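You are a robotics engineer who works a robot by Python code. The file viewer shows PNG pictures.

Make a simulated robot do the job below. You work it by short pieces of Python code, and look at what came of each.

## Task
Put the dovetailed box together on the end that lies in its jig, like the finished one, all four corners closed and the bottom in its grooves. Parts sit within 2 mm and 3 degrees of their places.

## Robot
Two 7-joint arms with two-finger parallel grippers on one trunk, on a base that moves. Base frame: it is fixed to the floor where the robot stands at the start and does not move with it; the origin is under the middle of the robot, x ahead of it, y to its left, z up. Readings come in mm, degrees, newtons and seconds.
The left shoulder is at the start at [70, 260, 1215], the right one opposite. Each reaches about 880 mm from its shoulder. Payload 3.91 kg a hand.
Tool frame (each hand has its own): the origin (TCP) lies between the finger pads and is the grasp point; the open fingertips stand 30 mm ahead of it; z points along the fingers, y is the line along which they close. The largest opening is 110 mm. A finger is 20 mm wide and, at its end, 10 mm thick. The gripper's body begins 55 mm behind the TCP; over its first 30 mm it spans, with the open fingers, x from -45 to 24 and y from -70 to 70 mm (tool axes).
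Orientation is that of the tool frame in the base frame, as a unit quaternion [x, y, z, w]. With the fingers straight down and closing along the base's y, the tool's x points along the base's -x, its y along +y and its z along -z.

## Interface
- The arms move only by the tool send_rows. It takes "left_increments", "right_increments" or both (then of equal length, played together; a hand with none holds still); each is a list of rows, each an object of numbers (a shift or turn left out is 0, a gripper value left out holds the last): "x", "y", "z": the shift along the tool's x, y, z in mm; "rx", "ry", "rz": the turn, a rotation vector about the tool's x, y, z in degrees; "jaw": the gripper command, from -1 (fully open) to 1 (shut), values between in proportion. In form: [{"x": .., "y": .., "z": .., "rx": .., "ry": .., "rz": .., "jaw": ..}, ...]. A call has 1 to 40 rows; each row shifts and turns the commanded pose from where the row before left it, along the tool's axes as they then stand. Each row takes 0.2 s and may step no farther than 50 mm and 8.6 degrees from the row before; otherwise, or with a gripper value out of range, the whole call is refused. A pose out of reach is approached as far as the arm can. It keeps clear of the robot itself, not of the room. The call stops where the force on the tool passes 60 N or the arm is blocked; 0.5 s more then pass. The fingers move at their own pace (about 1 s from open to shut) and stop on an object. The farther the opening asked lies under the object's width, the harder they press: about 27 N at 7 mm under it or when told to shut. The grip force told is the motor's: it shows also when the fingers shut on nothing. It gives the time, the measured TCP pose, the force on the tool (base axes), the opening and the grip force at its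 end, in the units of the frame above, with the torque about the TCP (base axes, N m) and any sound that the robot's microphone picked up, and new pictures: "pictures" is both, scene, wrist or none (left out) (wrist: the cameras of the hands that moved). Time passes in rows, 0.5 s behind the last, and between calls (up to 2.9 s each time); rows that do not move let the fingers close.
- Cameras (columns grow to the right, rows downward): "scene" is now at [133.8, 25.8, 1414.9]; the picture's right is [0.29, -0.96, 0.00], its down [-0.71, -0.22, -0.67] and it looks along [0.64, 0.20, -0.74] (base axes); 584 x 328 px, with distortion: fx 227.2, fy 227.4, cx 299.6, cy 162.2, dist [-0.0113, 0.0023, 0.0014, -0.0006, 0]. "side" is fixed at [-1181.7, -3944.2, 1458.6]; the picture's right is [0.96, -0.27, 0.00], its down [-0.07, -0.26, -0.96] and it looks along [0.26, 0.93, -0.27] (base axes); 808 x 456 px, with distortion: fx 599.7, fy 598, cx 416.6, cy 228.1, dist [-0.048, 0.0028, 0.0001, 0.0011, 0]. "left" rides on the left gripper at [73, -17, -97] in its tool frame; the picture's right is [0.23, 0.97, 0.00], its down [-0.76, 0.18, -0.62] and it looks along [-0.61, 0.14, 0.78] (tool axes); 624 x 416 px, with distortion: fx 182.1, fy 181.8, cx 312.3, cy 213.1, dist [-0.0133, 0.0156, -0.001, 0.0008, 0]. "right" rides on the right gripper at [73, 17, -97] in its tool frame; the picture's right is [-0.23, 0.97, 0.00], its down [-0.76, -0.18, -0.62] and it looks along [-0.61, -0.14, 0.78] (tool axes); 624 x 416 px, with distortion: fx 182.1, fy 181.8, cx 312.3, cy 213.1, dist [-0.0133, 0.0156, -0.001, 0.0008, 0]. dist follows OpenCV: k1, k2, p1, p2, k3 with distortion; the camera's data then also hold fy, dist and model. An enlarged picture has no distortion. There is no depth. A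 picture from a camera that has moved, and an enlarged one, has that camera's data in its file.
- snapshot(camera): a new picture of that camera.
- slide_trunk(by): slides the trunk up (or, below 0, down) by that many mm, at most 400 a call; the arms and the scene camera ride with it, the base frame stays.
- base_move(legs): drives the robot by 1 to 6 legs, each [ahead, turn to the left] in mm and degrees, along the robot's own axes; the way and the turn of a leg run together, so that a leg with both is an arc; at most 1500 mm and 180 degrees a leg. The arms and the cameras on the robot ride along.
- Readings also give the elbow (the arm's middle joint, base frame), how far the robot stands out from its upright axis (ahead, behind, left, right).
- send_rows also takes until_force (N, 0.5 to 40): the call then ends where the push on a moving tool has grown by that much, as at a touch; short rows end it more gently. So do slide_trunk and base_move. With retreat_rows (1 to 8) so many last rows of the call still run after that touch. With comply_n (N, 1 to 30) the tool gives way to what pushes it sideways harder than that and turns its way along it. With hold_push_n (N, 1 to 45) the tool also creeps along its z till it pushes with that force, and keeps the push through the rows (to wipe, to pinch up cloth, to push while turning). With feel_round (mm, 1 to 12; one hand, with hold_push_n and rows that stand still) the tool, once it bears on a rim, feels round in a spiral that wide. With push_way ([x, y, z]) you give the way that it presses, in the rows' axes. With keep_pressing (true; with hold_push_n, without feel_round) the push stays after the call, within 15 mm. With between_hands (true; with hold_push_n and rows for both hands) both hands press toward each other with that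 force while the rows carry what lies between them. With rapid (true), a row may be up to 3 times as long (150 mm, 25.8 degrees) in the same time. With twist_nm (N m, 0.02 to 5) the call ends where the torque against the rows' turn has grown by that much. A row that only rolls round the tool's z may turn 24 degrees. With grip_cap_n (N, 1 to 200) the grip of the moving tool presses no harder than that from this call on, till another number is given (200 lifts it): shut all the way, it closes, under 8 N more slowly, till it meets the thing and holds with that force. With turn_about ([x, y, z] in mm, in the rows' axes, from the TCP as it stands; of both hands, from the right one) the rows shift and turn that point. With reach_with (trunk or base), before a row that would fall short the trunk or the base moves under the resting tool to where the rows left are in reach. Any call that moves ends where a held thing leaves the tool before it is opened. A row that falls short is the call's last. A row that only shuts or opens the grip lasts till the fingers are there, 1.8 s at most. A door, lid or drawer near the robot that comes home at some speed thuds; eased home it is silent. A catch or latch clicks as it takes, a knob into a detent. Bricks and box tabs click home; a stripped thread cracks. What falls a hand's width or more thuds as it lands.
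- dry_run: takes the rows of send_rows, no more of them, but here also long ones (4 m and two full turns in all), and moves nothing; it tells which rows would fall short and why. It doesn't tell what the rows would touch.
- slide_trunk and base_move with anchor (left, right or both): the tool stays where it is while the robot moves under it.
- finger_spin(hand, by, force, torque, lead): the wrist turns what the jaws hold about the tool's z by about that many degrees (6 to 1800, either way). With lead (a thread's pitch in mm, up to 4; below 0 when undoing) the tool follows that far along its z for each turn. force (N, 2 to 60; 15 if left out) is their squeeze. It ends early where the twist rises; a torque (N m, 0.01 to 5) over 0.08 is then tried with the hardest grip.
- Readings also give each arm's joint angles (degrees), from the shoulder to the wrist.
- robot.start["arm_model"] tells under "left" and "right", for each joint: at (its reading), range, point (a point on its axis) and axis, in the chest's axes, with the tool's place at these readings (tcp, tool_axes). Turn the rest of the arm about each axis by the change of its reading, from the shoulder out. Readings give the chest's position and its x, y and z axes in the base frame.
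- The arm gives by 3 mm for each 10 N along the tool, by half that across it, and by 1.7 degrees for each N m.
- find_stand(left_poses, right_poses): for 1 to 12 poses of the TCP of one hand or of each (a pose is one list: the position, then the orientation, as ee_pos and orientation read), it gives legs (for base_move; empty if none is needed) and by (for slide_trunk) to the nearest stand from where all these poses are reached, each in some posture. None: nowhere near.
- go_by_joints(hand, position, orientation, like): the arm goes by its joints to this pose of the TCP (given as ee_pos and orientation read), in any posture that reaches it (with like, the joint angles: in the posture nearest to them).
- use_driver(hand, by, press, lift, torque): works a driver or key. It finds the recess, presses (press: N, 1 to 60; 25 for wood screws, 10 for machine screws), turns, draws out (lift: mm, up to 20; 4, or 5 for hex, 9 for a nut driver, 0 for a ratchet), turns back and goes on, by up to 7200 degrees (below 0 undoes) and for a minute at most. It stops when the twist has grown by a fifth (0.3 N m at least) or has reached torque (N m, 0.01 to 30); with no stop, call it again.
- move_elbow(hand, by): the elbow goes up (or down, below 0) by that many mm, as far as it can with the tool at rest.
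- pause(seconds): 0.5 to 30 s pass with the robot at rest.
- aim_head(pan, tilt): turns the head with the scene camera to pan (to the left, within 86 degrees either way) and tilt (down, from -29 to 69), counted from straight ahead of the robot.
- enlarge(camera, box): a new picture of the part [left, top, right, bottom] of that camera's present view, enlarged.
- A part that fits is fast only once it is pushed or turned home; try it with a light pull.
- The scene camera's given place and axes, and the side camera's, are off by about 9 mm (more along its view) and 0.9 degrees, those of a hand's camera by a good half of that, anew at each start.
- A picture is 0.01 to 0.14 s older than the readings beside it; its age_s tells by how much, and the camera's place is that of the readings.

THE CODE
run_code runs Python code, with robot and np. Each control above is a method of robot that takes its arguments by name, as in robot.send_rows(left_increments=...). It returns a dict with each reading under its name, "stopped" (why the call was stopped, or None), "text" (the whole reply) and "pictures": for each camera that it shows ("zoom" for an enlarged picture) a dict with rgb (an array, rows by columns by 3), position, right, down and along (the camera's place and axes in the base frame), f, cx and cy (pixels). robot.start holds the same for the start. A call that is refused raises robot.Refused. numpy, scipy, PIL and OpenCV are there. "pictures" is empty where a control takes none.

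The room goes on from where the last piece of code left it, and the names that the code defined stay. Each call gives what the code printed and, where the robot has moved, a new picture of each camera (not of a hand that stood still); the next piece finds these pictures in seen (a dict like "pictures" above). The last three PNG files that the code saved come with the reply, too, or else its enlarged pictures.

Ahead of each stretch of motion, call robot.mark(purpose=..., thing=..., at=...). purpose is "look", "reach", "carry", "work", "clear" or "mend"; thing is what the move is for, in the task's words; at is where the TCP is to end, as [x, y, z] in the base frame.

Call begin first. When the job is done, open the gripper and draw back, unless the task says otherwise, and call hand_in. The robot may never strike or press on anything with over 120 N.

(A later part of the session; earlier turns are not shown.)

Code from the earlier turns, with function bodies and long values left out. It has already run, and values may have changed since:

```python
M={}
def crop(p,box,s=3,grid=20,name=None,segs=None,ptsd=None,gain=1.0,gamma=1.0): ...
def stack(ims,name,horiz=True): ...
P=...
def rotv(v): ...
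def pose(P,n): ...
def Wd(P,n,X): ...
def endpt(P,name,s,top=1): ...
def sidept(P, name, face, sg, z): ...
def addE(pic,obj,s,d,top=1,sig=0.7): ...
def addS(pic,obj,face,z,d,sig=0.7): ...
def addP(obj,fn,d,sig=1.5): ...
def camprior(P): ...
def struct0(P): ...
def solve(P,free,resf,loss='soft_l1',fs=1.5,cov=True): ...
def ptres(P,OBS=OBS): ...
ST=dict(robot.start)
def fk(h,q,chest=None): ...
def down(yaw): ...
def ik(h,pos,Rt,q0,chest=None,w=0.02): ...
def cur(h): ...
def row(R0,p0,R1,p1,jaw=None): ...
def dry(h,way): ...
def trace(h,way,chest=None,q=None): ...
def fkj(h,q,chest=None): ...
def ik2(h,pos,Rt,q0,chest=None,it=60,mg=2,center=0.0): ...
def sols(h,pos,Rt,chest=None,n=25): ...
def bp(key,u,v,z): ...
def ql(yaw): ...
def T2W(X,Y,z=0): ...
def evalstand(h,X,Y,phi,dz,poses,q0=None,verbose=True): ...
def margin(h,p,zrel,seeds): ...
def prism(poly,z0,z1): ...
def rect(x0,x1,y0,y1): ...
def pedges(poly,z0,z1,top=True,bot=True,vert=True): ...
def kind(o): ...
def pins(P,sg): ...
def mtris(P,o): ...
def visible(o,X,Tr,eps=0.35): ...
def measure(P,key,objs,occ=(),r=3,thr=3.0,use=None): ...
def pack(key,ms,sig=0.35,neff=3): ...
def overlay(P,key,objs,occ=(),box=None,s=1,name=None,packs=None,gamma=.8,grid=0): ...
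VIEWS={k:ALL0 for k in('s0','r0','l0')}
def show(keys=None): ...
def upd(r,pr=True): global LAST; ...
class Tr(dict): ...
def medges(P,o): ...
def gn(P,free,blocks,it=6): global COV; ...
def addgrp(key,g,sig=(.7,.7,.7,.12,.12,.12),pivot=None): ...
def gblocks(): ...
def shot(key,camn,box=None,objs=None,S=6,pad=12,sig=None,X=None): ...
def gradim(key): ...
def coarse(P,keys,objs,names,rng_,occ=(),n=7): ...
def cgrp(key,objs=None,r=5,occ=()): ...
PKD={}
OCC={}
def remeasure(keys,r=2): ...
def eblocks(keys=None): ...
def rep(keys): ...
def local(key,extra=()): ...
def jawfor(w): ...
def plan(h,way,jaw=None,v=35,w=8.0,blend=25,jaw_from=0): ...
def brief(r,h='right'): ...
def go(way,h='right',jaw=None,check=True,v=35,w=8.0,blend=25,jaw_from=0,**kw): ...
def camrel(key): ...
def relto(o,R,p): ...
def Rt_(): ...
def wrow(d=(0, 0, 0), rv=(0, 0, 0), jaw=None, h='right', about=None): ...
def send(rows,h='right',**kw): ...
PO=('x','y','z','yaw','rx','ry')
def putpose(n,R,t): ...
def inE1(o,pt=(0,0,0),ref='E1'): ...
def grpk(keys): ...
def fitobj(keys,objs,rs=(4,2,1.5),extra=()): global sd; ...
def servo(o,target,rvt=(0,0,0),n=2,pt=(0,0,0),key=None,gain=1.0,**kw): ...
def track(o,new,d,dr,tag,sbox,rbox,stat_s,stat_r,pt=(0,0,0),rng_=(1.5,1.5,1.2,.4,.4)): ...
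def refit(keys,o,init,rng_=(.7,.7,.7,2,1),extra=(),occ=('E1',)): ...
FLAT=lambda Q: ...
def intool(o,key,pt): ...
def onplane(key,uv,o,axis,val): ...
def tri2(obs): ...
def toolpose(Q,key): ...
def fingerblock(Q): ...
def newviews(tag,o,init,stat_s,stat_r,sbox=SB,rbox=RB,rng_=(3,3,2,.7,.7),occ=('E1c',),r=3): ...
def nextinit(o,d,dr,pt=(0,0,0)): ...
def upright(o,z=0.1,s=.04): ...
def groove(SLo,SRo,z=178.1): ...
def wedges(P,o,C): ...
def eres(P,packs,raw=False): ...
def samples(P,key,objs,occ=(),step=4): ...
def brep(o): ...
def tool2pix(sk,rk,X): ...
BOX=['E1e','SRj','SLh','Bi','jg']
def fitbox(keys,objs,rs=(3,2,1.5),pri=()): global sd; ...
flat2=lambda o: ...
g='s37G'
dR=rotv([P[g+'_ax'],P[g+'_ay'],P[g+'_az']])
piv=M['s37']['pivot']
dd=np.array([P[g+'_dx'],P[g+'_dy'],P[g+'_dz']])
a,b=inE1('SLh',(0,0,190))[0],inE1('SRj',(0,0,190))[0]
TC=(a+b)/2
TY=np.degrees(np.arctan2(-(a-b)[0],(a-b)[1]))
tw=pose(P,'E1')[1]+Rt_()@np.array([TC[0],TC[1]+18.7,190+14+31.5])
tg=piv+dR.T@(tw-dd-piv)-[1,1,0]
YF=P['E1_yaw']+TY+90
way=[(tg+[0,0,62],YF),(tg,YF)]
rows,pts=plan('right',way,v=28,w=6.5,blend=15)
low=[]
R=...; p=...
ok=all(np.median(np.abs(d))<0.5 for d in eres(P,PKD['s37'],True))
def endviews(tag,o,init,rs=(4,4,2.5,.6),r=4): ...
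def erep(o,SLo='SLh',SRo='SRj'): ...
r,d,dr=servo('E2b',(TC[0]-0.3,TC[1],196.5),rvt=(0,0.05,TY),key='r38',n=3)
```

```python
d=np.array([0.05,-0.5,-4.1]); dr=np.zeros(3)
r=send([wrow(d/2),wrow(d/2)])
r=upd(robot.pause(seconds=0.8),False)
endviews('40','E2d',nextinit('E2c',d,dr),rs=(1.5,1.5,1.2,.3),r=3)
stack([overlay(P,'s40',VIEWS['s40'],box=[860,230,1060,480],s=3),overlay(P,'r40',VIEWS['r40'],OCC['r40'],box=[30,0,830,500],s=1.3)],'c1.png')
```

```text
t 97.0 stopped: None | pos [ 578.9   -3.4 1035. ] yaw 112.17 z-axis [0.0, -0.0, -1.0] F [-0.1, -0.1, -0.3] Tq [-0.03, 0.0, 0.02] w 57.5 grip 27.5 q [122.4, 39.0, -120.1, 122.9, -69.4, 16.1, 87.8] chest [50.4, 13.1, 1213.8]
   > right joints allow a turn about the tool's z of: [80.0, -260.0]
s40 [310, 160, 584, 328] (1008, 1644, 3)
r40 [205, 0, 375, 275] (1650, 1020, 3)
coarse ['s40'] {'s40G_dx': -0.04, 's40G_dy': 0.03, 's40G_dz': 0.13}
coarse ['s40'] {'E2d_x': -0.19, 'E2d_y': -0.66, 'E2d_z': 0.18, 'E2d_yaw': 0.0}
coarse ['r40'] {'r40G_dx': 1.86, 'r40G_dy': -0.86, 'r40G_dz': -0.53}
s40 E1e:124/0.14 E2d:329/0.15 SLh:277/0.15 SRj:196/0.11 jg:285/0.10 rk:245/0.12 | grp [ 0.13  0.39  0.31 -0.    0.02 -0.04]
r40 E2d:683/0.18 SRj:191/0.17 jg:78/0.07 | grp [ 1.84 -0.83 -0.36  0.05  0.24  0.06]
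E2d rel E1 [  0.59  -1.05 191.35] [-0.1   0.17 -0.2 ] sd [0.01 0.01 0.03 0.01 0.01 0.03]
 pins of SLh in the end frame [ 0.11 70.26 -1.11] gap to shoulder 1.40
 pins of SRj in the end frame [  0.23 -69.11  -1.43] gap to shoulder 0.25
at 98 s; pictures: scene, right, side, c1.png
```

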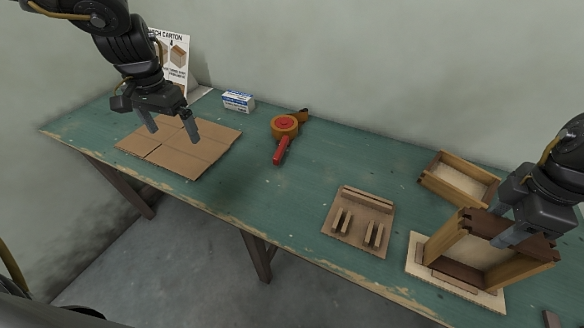

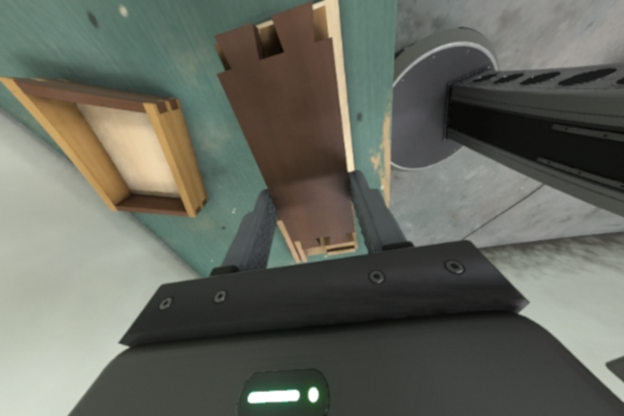

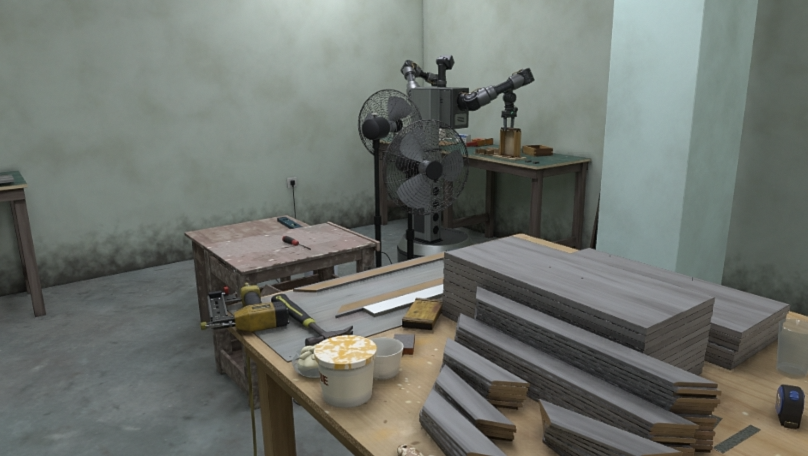

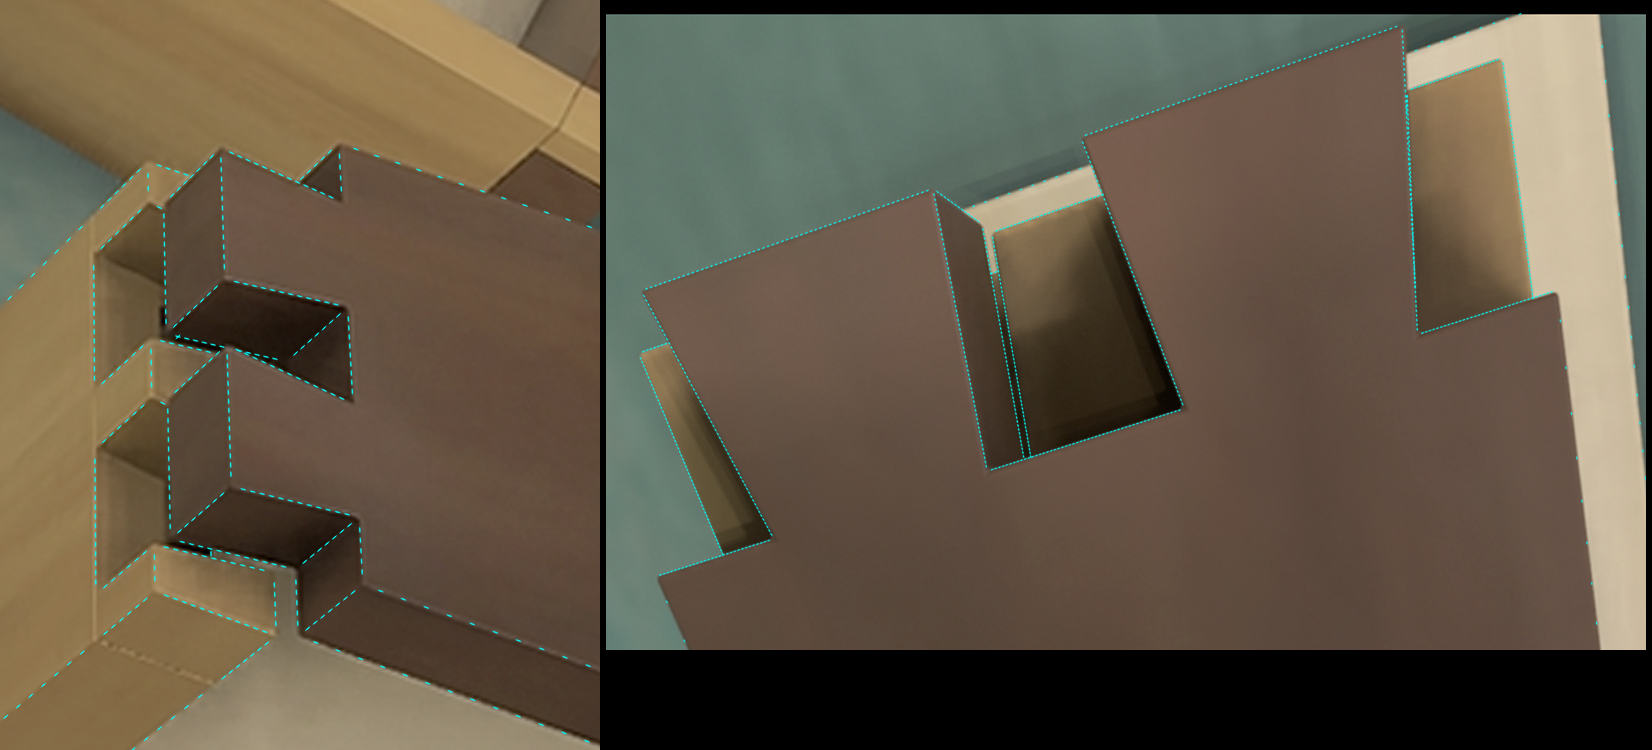

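```python
d=np.array([0.18,0.4,-0.55]); dr=np.zeros(3)
r=send([wrow(d)])
r=upd(robot.pause(seconds=0.6),False)
endviews('41','E2e',nextinit('E2d',d,dr),rs=(1.2,1.2,1.0,.3),r=3)
stack([overlay(P,'s41',VIEWS['s41'],box=[860,230,1060,480],s=2.4),overlay(P,'r41',VIEWS['r41'],OCC['r41'],box=[30,0,830,500],s=1.1)],'c1.png')
```

```text
t 98.4 stopped: None | pos [ 580.1   -3.  1033.8] yaw 112.17 z-axis [0.0, -0.0, -1.0] F [0.0, 0.6, -1.3] Tq [-0.02, 0.0, 0.01] w 57.5 grip 26.6 q [122.3, 38.9, -120.1, 122.8, -69.4, 16.1, 87.8] chest [50.4, 13.3, 1213.8]
   > right joints allow a turn about the tool's z of: [80.0, -260.0]
s41 [310, 160, 584, 328] (1008, 1644, 3)
r41 [205, 0, 375, 275] (1650, 1020, 3)
coarse ['s41'] {'s41G_dx': -0.03, 's41G_dy': -0.01, 's41G_dz': 0.12}
coarse ['s41'] {'E2e_x': -0.09, 'E2e_y': 0.35, 'E2e_z': 0.32, 'E2e_yaw': 0.01}
coarse ['r41'] {'r41G_dx': 1.09, 'r41G_dy': -1.69, 'r41G_dz': 0.1}
s41 E1e:124/0.13 E2e:331/0.16 SLh:273/0.13 SRj:202/0.11 jg:285/0.09 rk:245/0.11 | grp [ 0.16  0.38  0.37 -0.    0.03 -0.04]
r41 E2e:705/0.20 SRj:228/0.37 jg:77/0.07 | grp [ 1.14 -1.65  0.17  0.05  0.17  0.02]
E2e rel E1 [  1.15  -0.47 190.91] [-0.12  0.17 -0.21] sd [0.01 0.01 0.03 0.01 0.01 0.03]
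 pins of SLh in the end frame [-0.46 69.68 -0.64] gap to shoulder 0.82
 pins of SRj in the end frame [ -0.32 -69.69  -1.02] gap to shoulder 0.83
at 99 s; pictures: scene, side, c1.png
```

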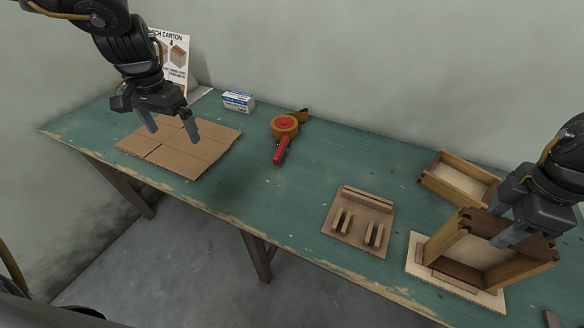

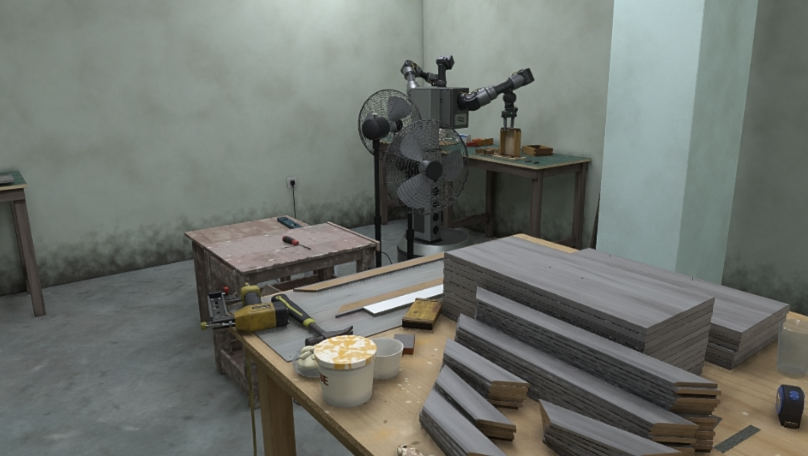

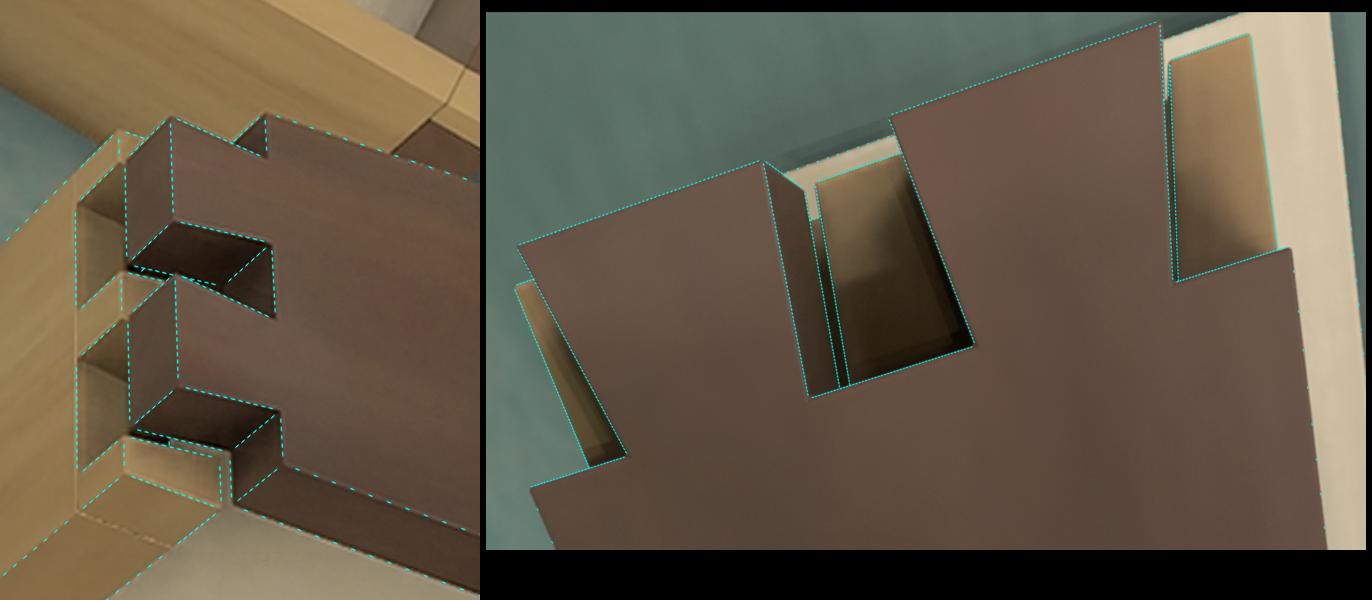

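```python
d=np.array([-0.25,0.0,-0.3]); dr=np.zeros(3)
r=send([wrow(d)])
r=upd(robot.pause(seconds=0.6),False)
endviews('42','E2f',nextinit('E2e',d,dr),rs=(1.0,1.0,1.0,.3),r=3)
stack([overlay(P,'s42',VIEWS['s42'],box=[860,230,1060,480],s=2.4),overlay(P,'r42',VIEWS['r42'],OCC['r42'],box=[30,0,830,500],s=1.1)],'c1.png')
```

```text
t 99.3 stopped: None | pos [ 580.2   -3.3 1033.9] yaw 112.17 z-axis [0.0, -0.0, -1.0] F [-0.2, -0.4, 0.4] Tq [0.03, -0.01, 0.02] w 57.5 grip 26.9 q [122.3, 38.9, -120.1, 122.8, -69.4, 16.1, 87.8] chest [50.3, 13.0, 1213.8]
   > right joints allow a turn about the tool's z of: [80.0, -260.0]
s42 [310, 160, 584, 328] (1008, 1644, 3)
r42 [205, 0, 375, 275] (1650, 1020, 3)
coarse ['s42'] {'s42G_dx': -0.03, 's42G_dy': -0.05, 's42G_dz': 0.13}
coarse ['s42'] {'E2f_x': -0.05, 'E2f_y': 0.07, 'E2f_z': 0.39, 'E2f_yaw': -0.0}
coarse ['r42'] {'r42G_dx': 1.06, 'r42G_dy': -1.7, 'r42G_dz': 0.11}
s42 E1e:124/0.13 E2f:330/0.15 SLh:272/0.13 SRj:202/0.10 jg:284/0.10 rk:246/0.11 | grp [ 0.16  0.34  0.36 -0.    0.02 -0.04]
r42 E2f:707/0.20 SRj:227/0.36 jg:77/0.07 | grp [ 1.13 -1.67  0.14  0.05  0.17  0.02]
E2f rel E1 [  1.14  -0.49 190.89] [-0.12  0.17 -0.2 ] sd [0.01 0.01 0.03 0.01 0.01 0.03]
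 pins of SLh in the end frame [-0.44 69.7  -0.62] gap to shoulder 0.84
 pins of SRj in the end frame [ -0.31 -69.68  -1.  ] gap to shoulder 0.82
at 100 s; pictures: scene, side, c1.png
```

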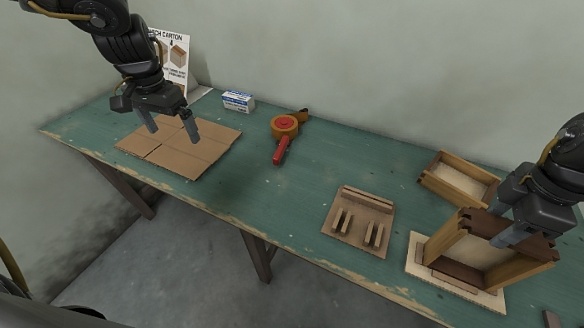

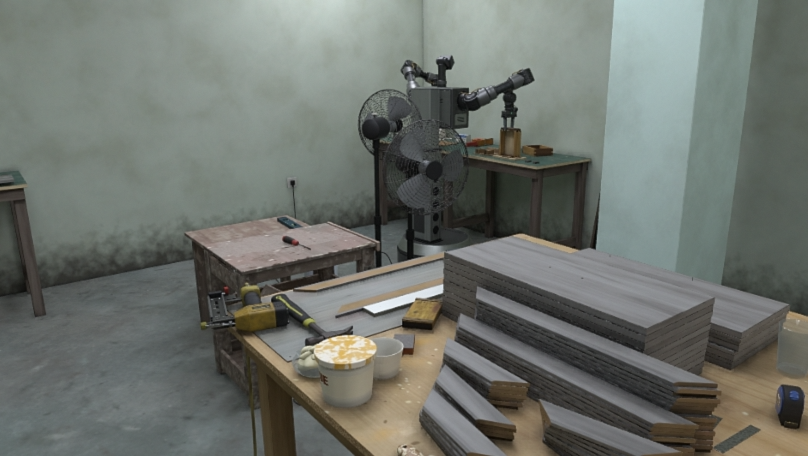

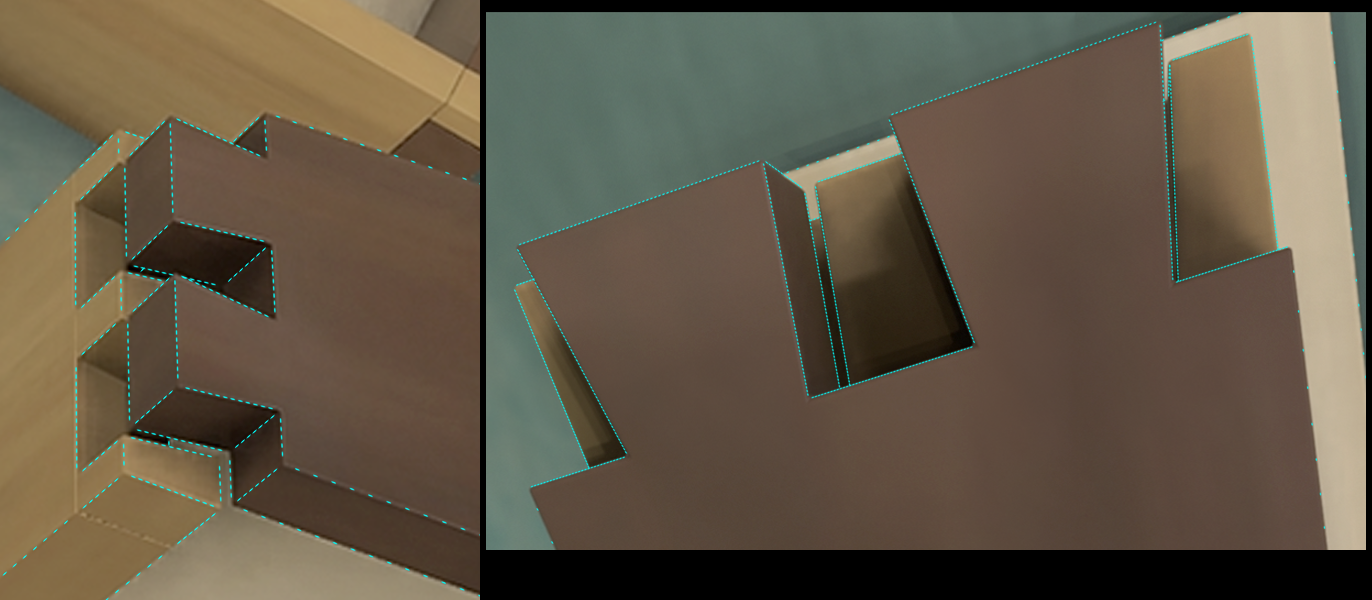

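```python
d=np.array([-0.15,0.0,-0.3]); dr=np.zeros(3)
r=send([wrow(d)])
r=upd(robot.pause(seconds=0.6),False)
endviews('43','E2g',nextinit('E2f',d+[-.2,0,-.2],dr),rs=(1.0,1.0,1.0,.3),r=3)
stack([overlay(P,'s43',VIEWS['s43'],box=[860,230,1060,480],s=2.4),overlay(P,'r43',VIEWS['r43'],OCC['r43'],box=[30,0,830,500],s=1.1)],'c1.png')
```

```text
t 100.2 stopped: None | pos [ 580.1   -3.3 1033.9] yaw 112.17 z-axis [0.0, -0.0, -1.0] F [-0.1, -0.2, 0.2] Tq [0.0, -0.01, 0.02] w 57.5 grip 26.9 q [122.3, 38.9, -120.1, 122.8, -69.4, 16.1, 87.8] chest [50.3, 13.0, 1213.8]
   > right joints allow a turn about the tool's z of: [80.0, -260.0]
s43 [310, 160, 584, 328] (1008, 1644, 3)
r43 [205, 0, 375, 275] (1650, 1020, 3)
coarse ['s43'] {'s43G_dx': -0.03, 's43G_dy': -0.05, 's43G_dz': 0.13}
coarse ['s43'] {'E2g_x': 0.01, 'E2g_y': 0.14, 'E2g_z': 0.63, 'E2g_yaw': -0.0}
coarse ['r43'] {'r43G_dx': 1.05, 'r43G_dy': -1.7, 'r43G_dz': 0.09}
s43 E1e:124/0.14 E2g:328/0.15 SLh:273/0.15 SRj:203/0.11 jg:285/0.10 rk:245/0.12 | grp [ 0.14  0.35  0.34 -0.    0.02 -0.04]
r43 E2g:711/0.20 SRj:227/0.36 jg:78/0.07 | grp [ 1.13 -1.67  0.14  0.05  0.18  0.02]
E2g rel E1 [  1.13  -0.49 190.88] [-0.12  0.17 -0.2 ] sd [0.01 0.01 0.03 0.01 0.01 0.03]
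 pins of SLh in the end frame [-0.44 69.7  -0.61] gap to shoulder 0.84
 pins of SRj in the end frame [ -0.31 -69.68  -0.99] gap to shoulder 0.82
at 101 s; pictures: scene, side, c1.png
```

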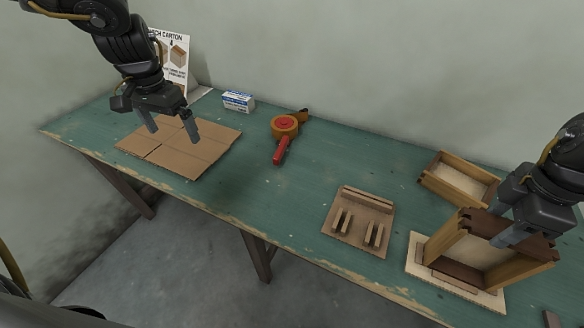

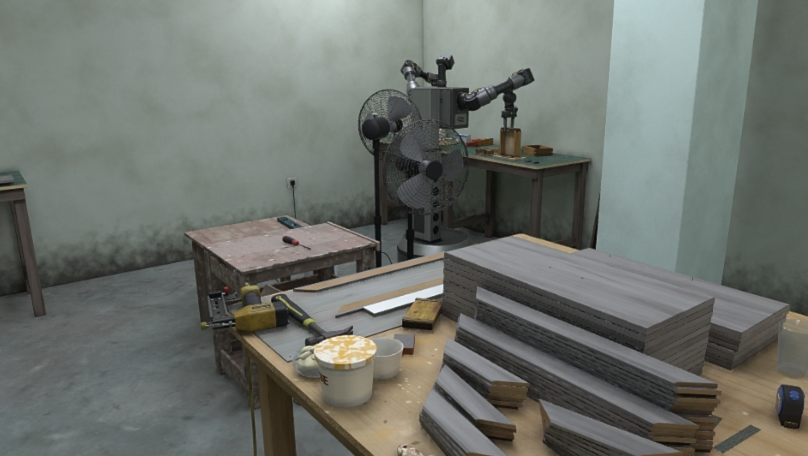

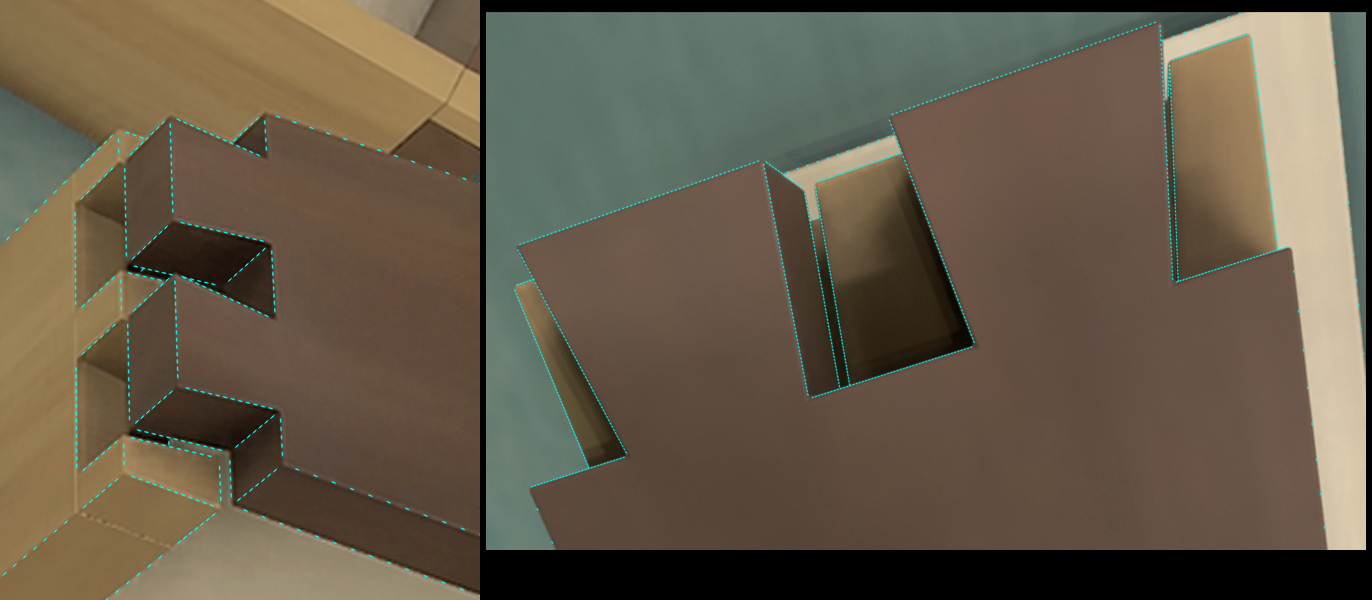

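```python
for k in('r38','r39','r40','r41','r42','r43'): print(k,M[k]['st'].get('right_mean force'),M[k]['st']['right_torque'])
r=upd(robot.pause(seconds=3.0),False); print(ST['right_mean force'],ST['right_torque'])
stack([crop(M['s43'],[900,360,1020,480],6,grid=0,gamma=.6),crop(M['s43'],[1400,560,1560,680],6,grid=0,gamma=.6)],'c1.png')
```

```text
r38 [-0.25, -0.02, -0.76] [0.01, -0.01, 0.03]
r39 [0.14, 0.09, -0.67] [0.02, -0.02, -0.02]
r40 [-0.26, -0.06, -0.92] [0.0, 0.02, -0.02]
r41 [-0.12, -0.08, -0.82] [0.03, 0.01, 0.0]
r42 [0.01, 0.01, -0.59] [0.04, 0.03, 0.01]
r43 [-0.33, -0.16, -0.32] [0.02, 0.01, 0.0]
[0.11, 0.04, -0.73] [0.02, -0.01, 0.0]
at 104 s; pictures: scene, side, c1.png
```

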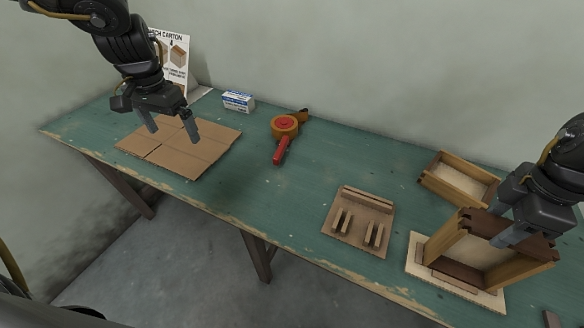

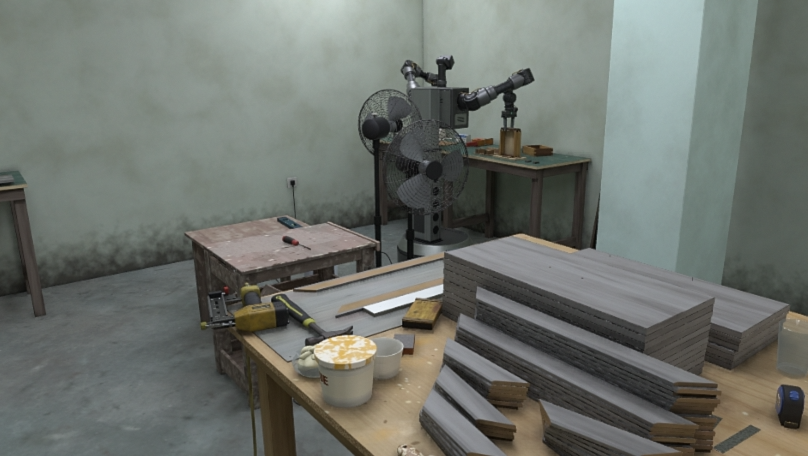

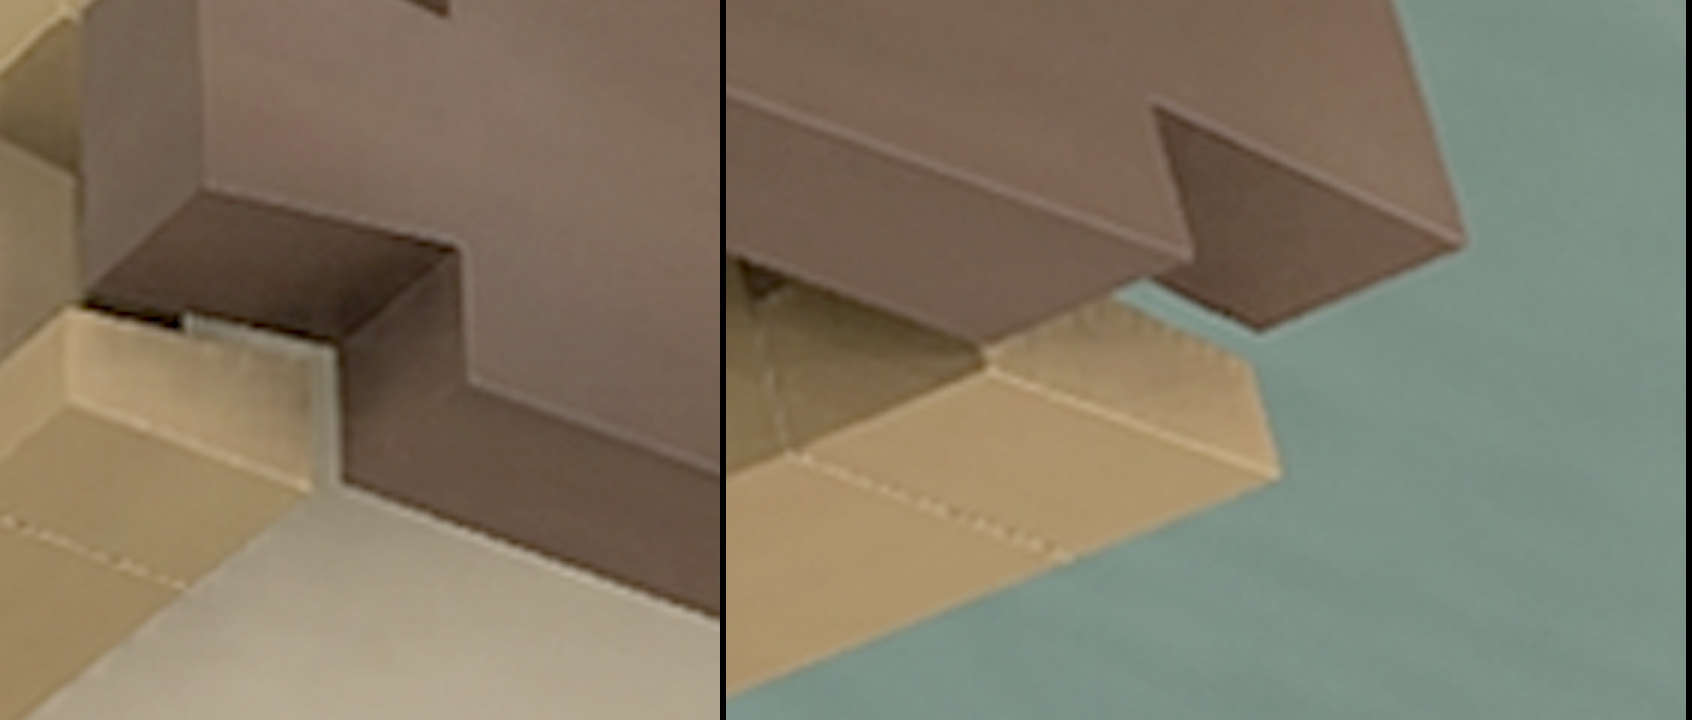

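```python
robot.mark(purpose='work',thing='press the last end home on the pins',at=[579.8,-3.3,1021.5])
d=np.array([-0.12,0.0,-0.9]); dr=np.zeros(3)
r=send([wrow(d)])
r=upd(robot.pause(seconds=1.0),False); print(ST['right_mean force'],ST['right_torque'])
endviews('44','E2h',nextinit('E2g',d+[-.3,0,-.4],dr),rs=(1.0,1.0,1.0,.3),r=3)
stack([overlay(P,'s44',VIEWS['s44'],box=[860,230,1060,480],s=2.4),overlay(P,'r44',VIEWS['r44'],OCC['r44'],box=[30,0,830,500],s=1.1)],'c1.png')
stack([crop(M['s44'],[900,360,1020,480],5,grid=0,gamma=.6),crop(M['s44'],[1400,560,1560,680],5,grid=0,gamma=.6)],'c2.png')
```

```text
t 104.3 stopped: None | pos [ 579.4   -2.7 1032.5] yaw 112.17 z-axis [0.0, -0.0, -1.0] F [0.3, -0.1, -1.1] Tq [0.02, 0.01, 0.01] w 57.5 grip 26.9 q [122.1, 38.9, -120.1, 122.7, -69.4, 15.9, 87.8] chest [50.4, 13.0, 1213.8]
   > right joints allow a turn about the tool's z of: [80.0, -260.0]
[-0.19, -0.19, -0.5] [0.0, 0.01, -0.01]
s44 [310, 160, 584, 328] (1008, 1644, 3)
r44 [205, 0, 375, 275] (1650, 1020, 3)
coarse ['s44'] {'s44G_dx': -0.04, 's44G_dy': -0.03, 's44G_dz': 0.13}
coarse ['s44'] {'E2h_x': 0.12, 'E2h_y': 0.36, 'E2h_z': 0.17, 'E2h_yaw': -0.0}
coarse ['r44'] {'r44G_dx': 3.39, 'r44G_dy': -1.81, 'r44G_dz': -1.13}
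s44 E1e:124/0.14 E2h:321/0.15 SLh:266/0.14 SRj:195/0.11 jg:285/0.10 rk:246/0.11 | grp [ 0.17  0.36  0.44 -0.    0.03 -0.04]
r44 E2h:684/0.27 SLh:1/0.75 SRj:283/0.34 jg:75/0.08 | grp [ 3.41 -1.75 -0.91  0.03  0.22  0.02]
E2h rel E1 [  1.34  -0.4  189.6 ] [-0.14  0.16 -0.21] sd [0.01 0.01 0.03 0.01 0.01 0.04]
 pins of SLh in the end frame [-0.65 69.6   0.69] gap to shoulder 0.74
 pins of SRj in the end frame [ -0.51 -69.77   0.26] gap to shoulder 0.91
at 105 s; pictures: scene, side, c1.png, c2.png
```

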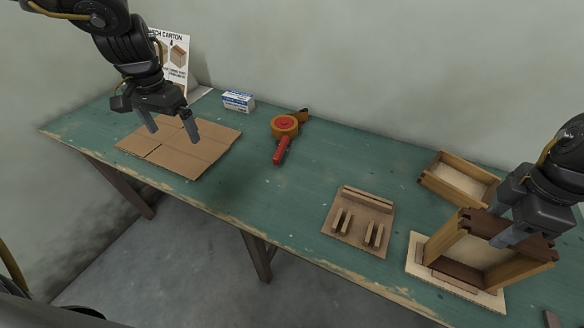

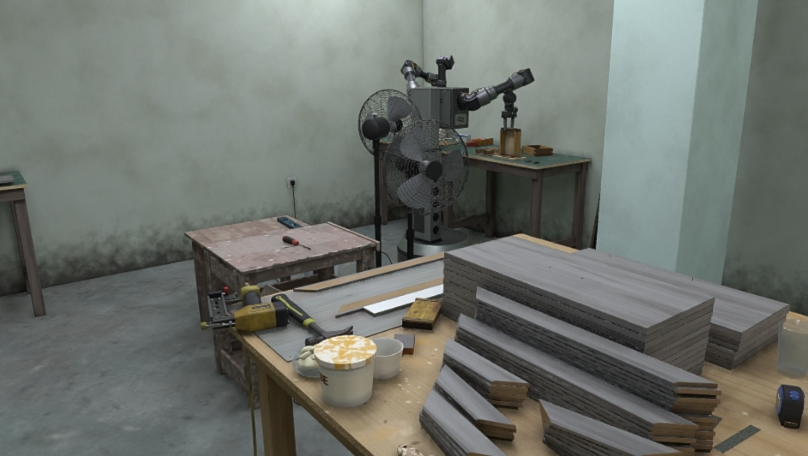

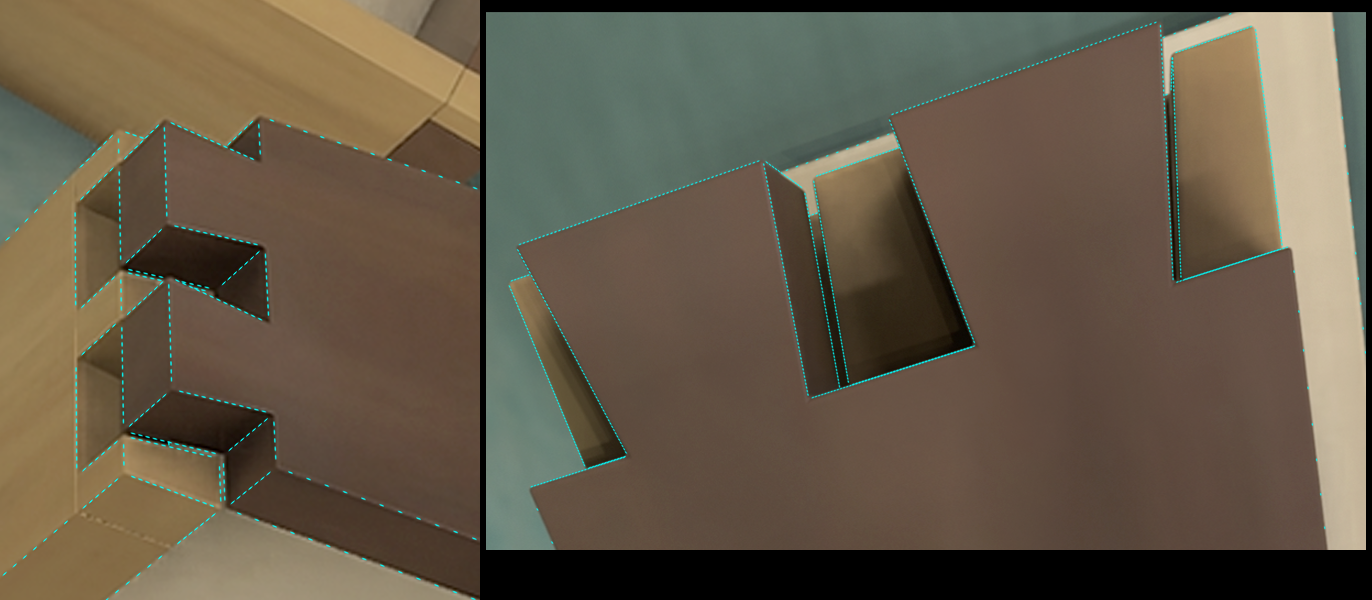

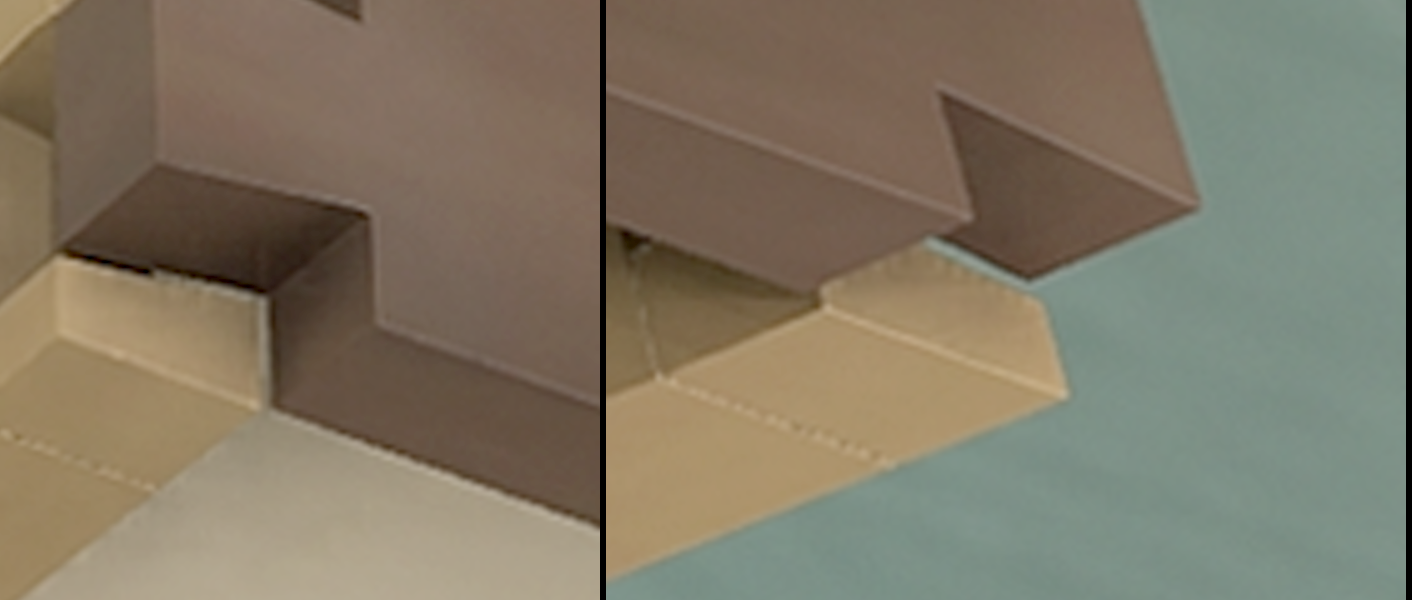

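```python
def freesides(tag,o,sl,sr,src=('SLh','SRj'),rs=(3,2,1.5)):
    ks=['s'+tag,'r'+tag]
    putpose(sl,*pose(P,src[0])); putpose(sr,*pose(P,src[1]))
    for k in ks: VIEWS[k]=[{'SLh':sl,'SRj':sr}.get(x,x) for x in VIEWS[k]]
    def foot(n,s): return lambda Q:[(Q[n+'_'+k]-P0[s+'_'+k])/w for k,w in zip(PO,(.15,.15,.1,.2,.5,.5))]
    P0=dict(P)
    fitbox(ks,[o,sl,sr],rs=rs,pri=[foot(sl,src[0]),foot(sr,src[1])]); erep(o,sl,sr)
for tag,o in(('40','E2d'),('43','E2g'),('44','E2h')): freesides(tag,o,'SL_'+tag,'SR_'+tag)
stack([overlay(P,'r44',VIEWS['r44'],OCC['r44'],box=[260,120,520,380],s=3.4,gamma=.6),overlay(P,'r44',VIEWS['r44'],OCC['r44'],box=[600,10,800,280],s=3.4,gamma=.6)],'c1.png')
stack([overlay(P,'r44',VIEWS['r44'],OCC['r44'],box=[490,1360,930,1540],s=3.4,gamma=.6),crop(M['r44'],[490,1360,930,1540],3.4,grid=0,gamma=.6)],'c2.png',horiz=False)
```

```text
s40 E1e:123/0.14 E2d:329/0.14 SL_40:277/0.12 SR_40:197/0.12 jg:285/0.10 rk:245/0.10 | grp [ 0.07  0.28  0.41  0.02  0.02 -0.04]
r40 E2d:685/0.18 SR_40:193/0.13 jg:78/0.10 | grp [ 1.78 -0.9  -0.27  0.07  0.23  0.07]
E2d [  0.53  -1.09 191.44] [-0.09  0.15 -0.2 ] top 
SL_40 [ 0.87 69.48  0.17] [ 0.1   0.05 -0.19] top [  1.03  69.13 190.17]
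SR_40 [  0.5 -70.    0.1] [ 0.06  0.01 -0.16] top [  0.52 -70.2  190.1 ]
 pins of SL_40 in the end frame [ 0.26 70.22 -1.16] gap to shoulder 1.36
 pins of SR_40 in the end frame [  0.23 -69.11  -1.44] gap to shoulder 0.25
s43 E1e:123/0.14 E2g:325/0.15 SL_43:272/0.11 SR_43:203/0.14 jg:285/0.09 rk:245/0.10 | grp [ 0.13  0.25  0.47  0.01  0.03 -0.04]
r43 E2g:709/0.19 SR_43:227/0.31 jg:78/0.08 | grp [ 1.14 -1.74  0.18  0.07  0.18  0.02]
E2g [  1.13  -0.55 190.92] [-0.11  0.17 -0.2 ] top 
SL_43 [ 0.87 69.47  0.17] [ 0.1   0.05 -0.2 ] top [  1.04  69.14 190.17]
SR_43 [  0.53 -70.02   0.05] [ 0.06  0.01 -0.16] top [  0.57 -70.23 190.05]
 pins of SL_43 in the end frame [-0.33 69.68 -0.62] gap to shoulder 0.82
 pins of SR_43 in the end frame [ -0.31 -69.69  -1.01] gap to shoulder 0.83
s44 E1e:123/0.15 E2h:320/0.14 SL_44:267/0.10 SR_44:196/0.14 jg:285/0.10 rk:246/0.09 | grp [ 0.07  0.27  0.42  0.01  0.02 -0.04]
r44 E2h:685/0.27 SL_44:1/0.24 SR_44:280/0.34 jg:75/0.08 | grp [ 3.41 -1.84 -0.91  0.05  0.22  0.01]
E2h [  1.31  -0.47 189.6 ] [-0.13  0.16 -0.22] top 
SL_44 [ 0.85 69.49  0.22] [ 0.09  0.03 -0.2 ] top [  0.95  69.19 190.22]
SR_44 [  0.55 -70.04  -0.  ] [ 0.06 -0.   -0.19] top [  0.54 -70.24 190.  ]
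 pins of SL_44 in the end frame [-0.63 69.65  0.78] gap to shoulder 0.79
 pins of SR_44 in the end frame [ -0.51 -69.78   0.24] gap to shoulder 0.92
at 105 s; pictures: c1.png, c2.png
```

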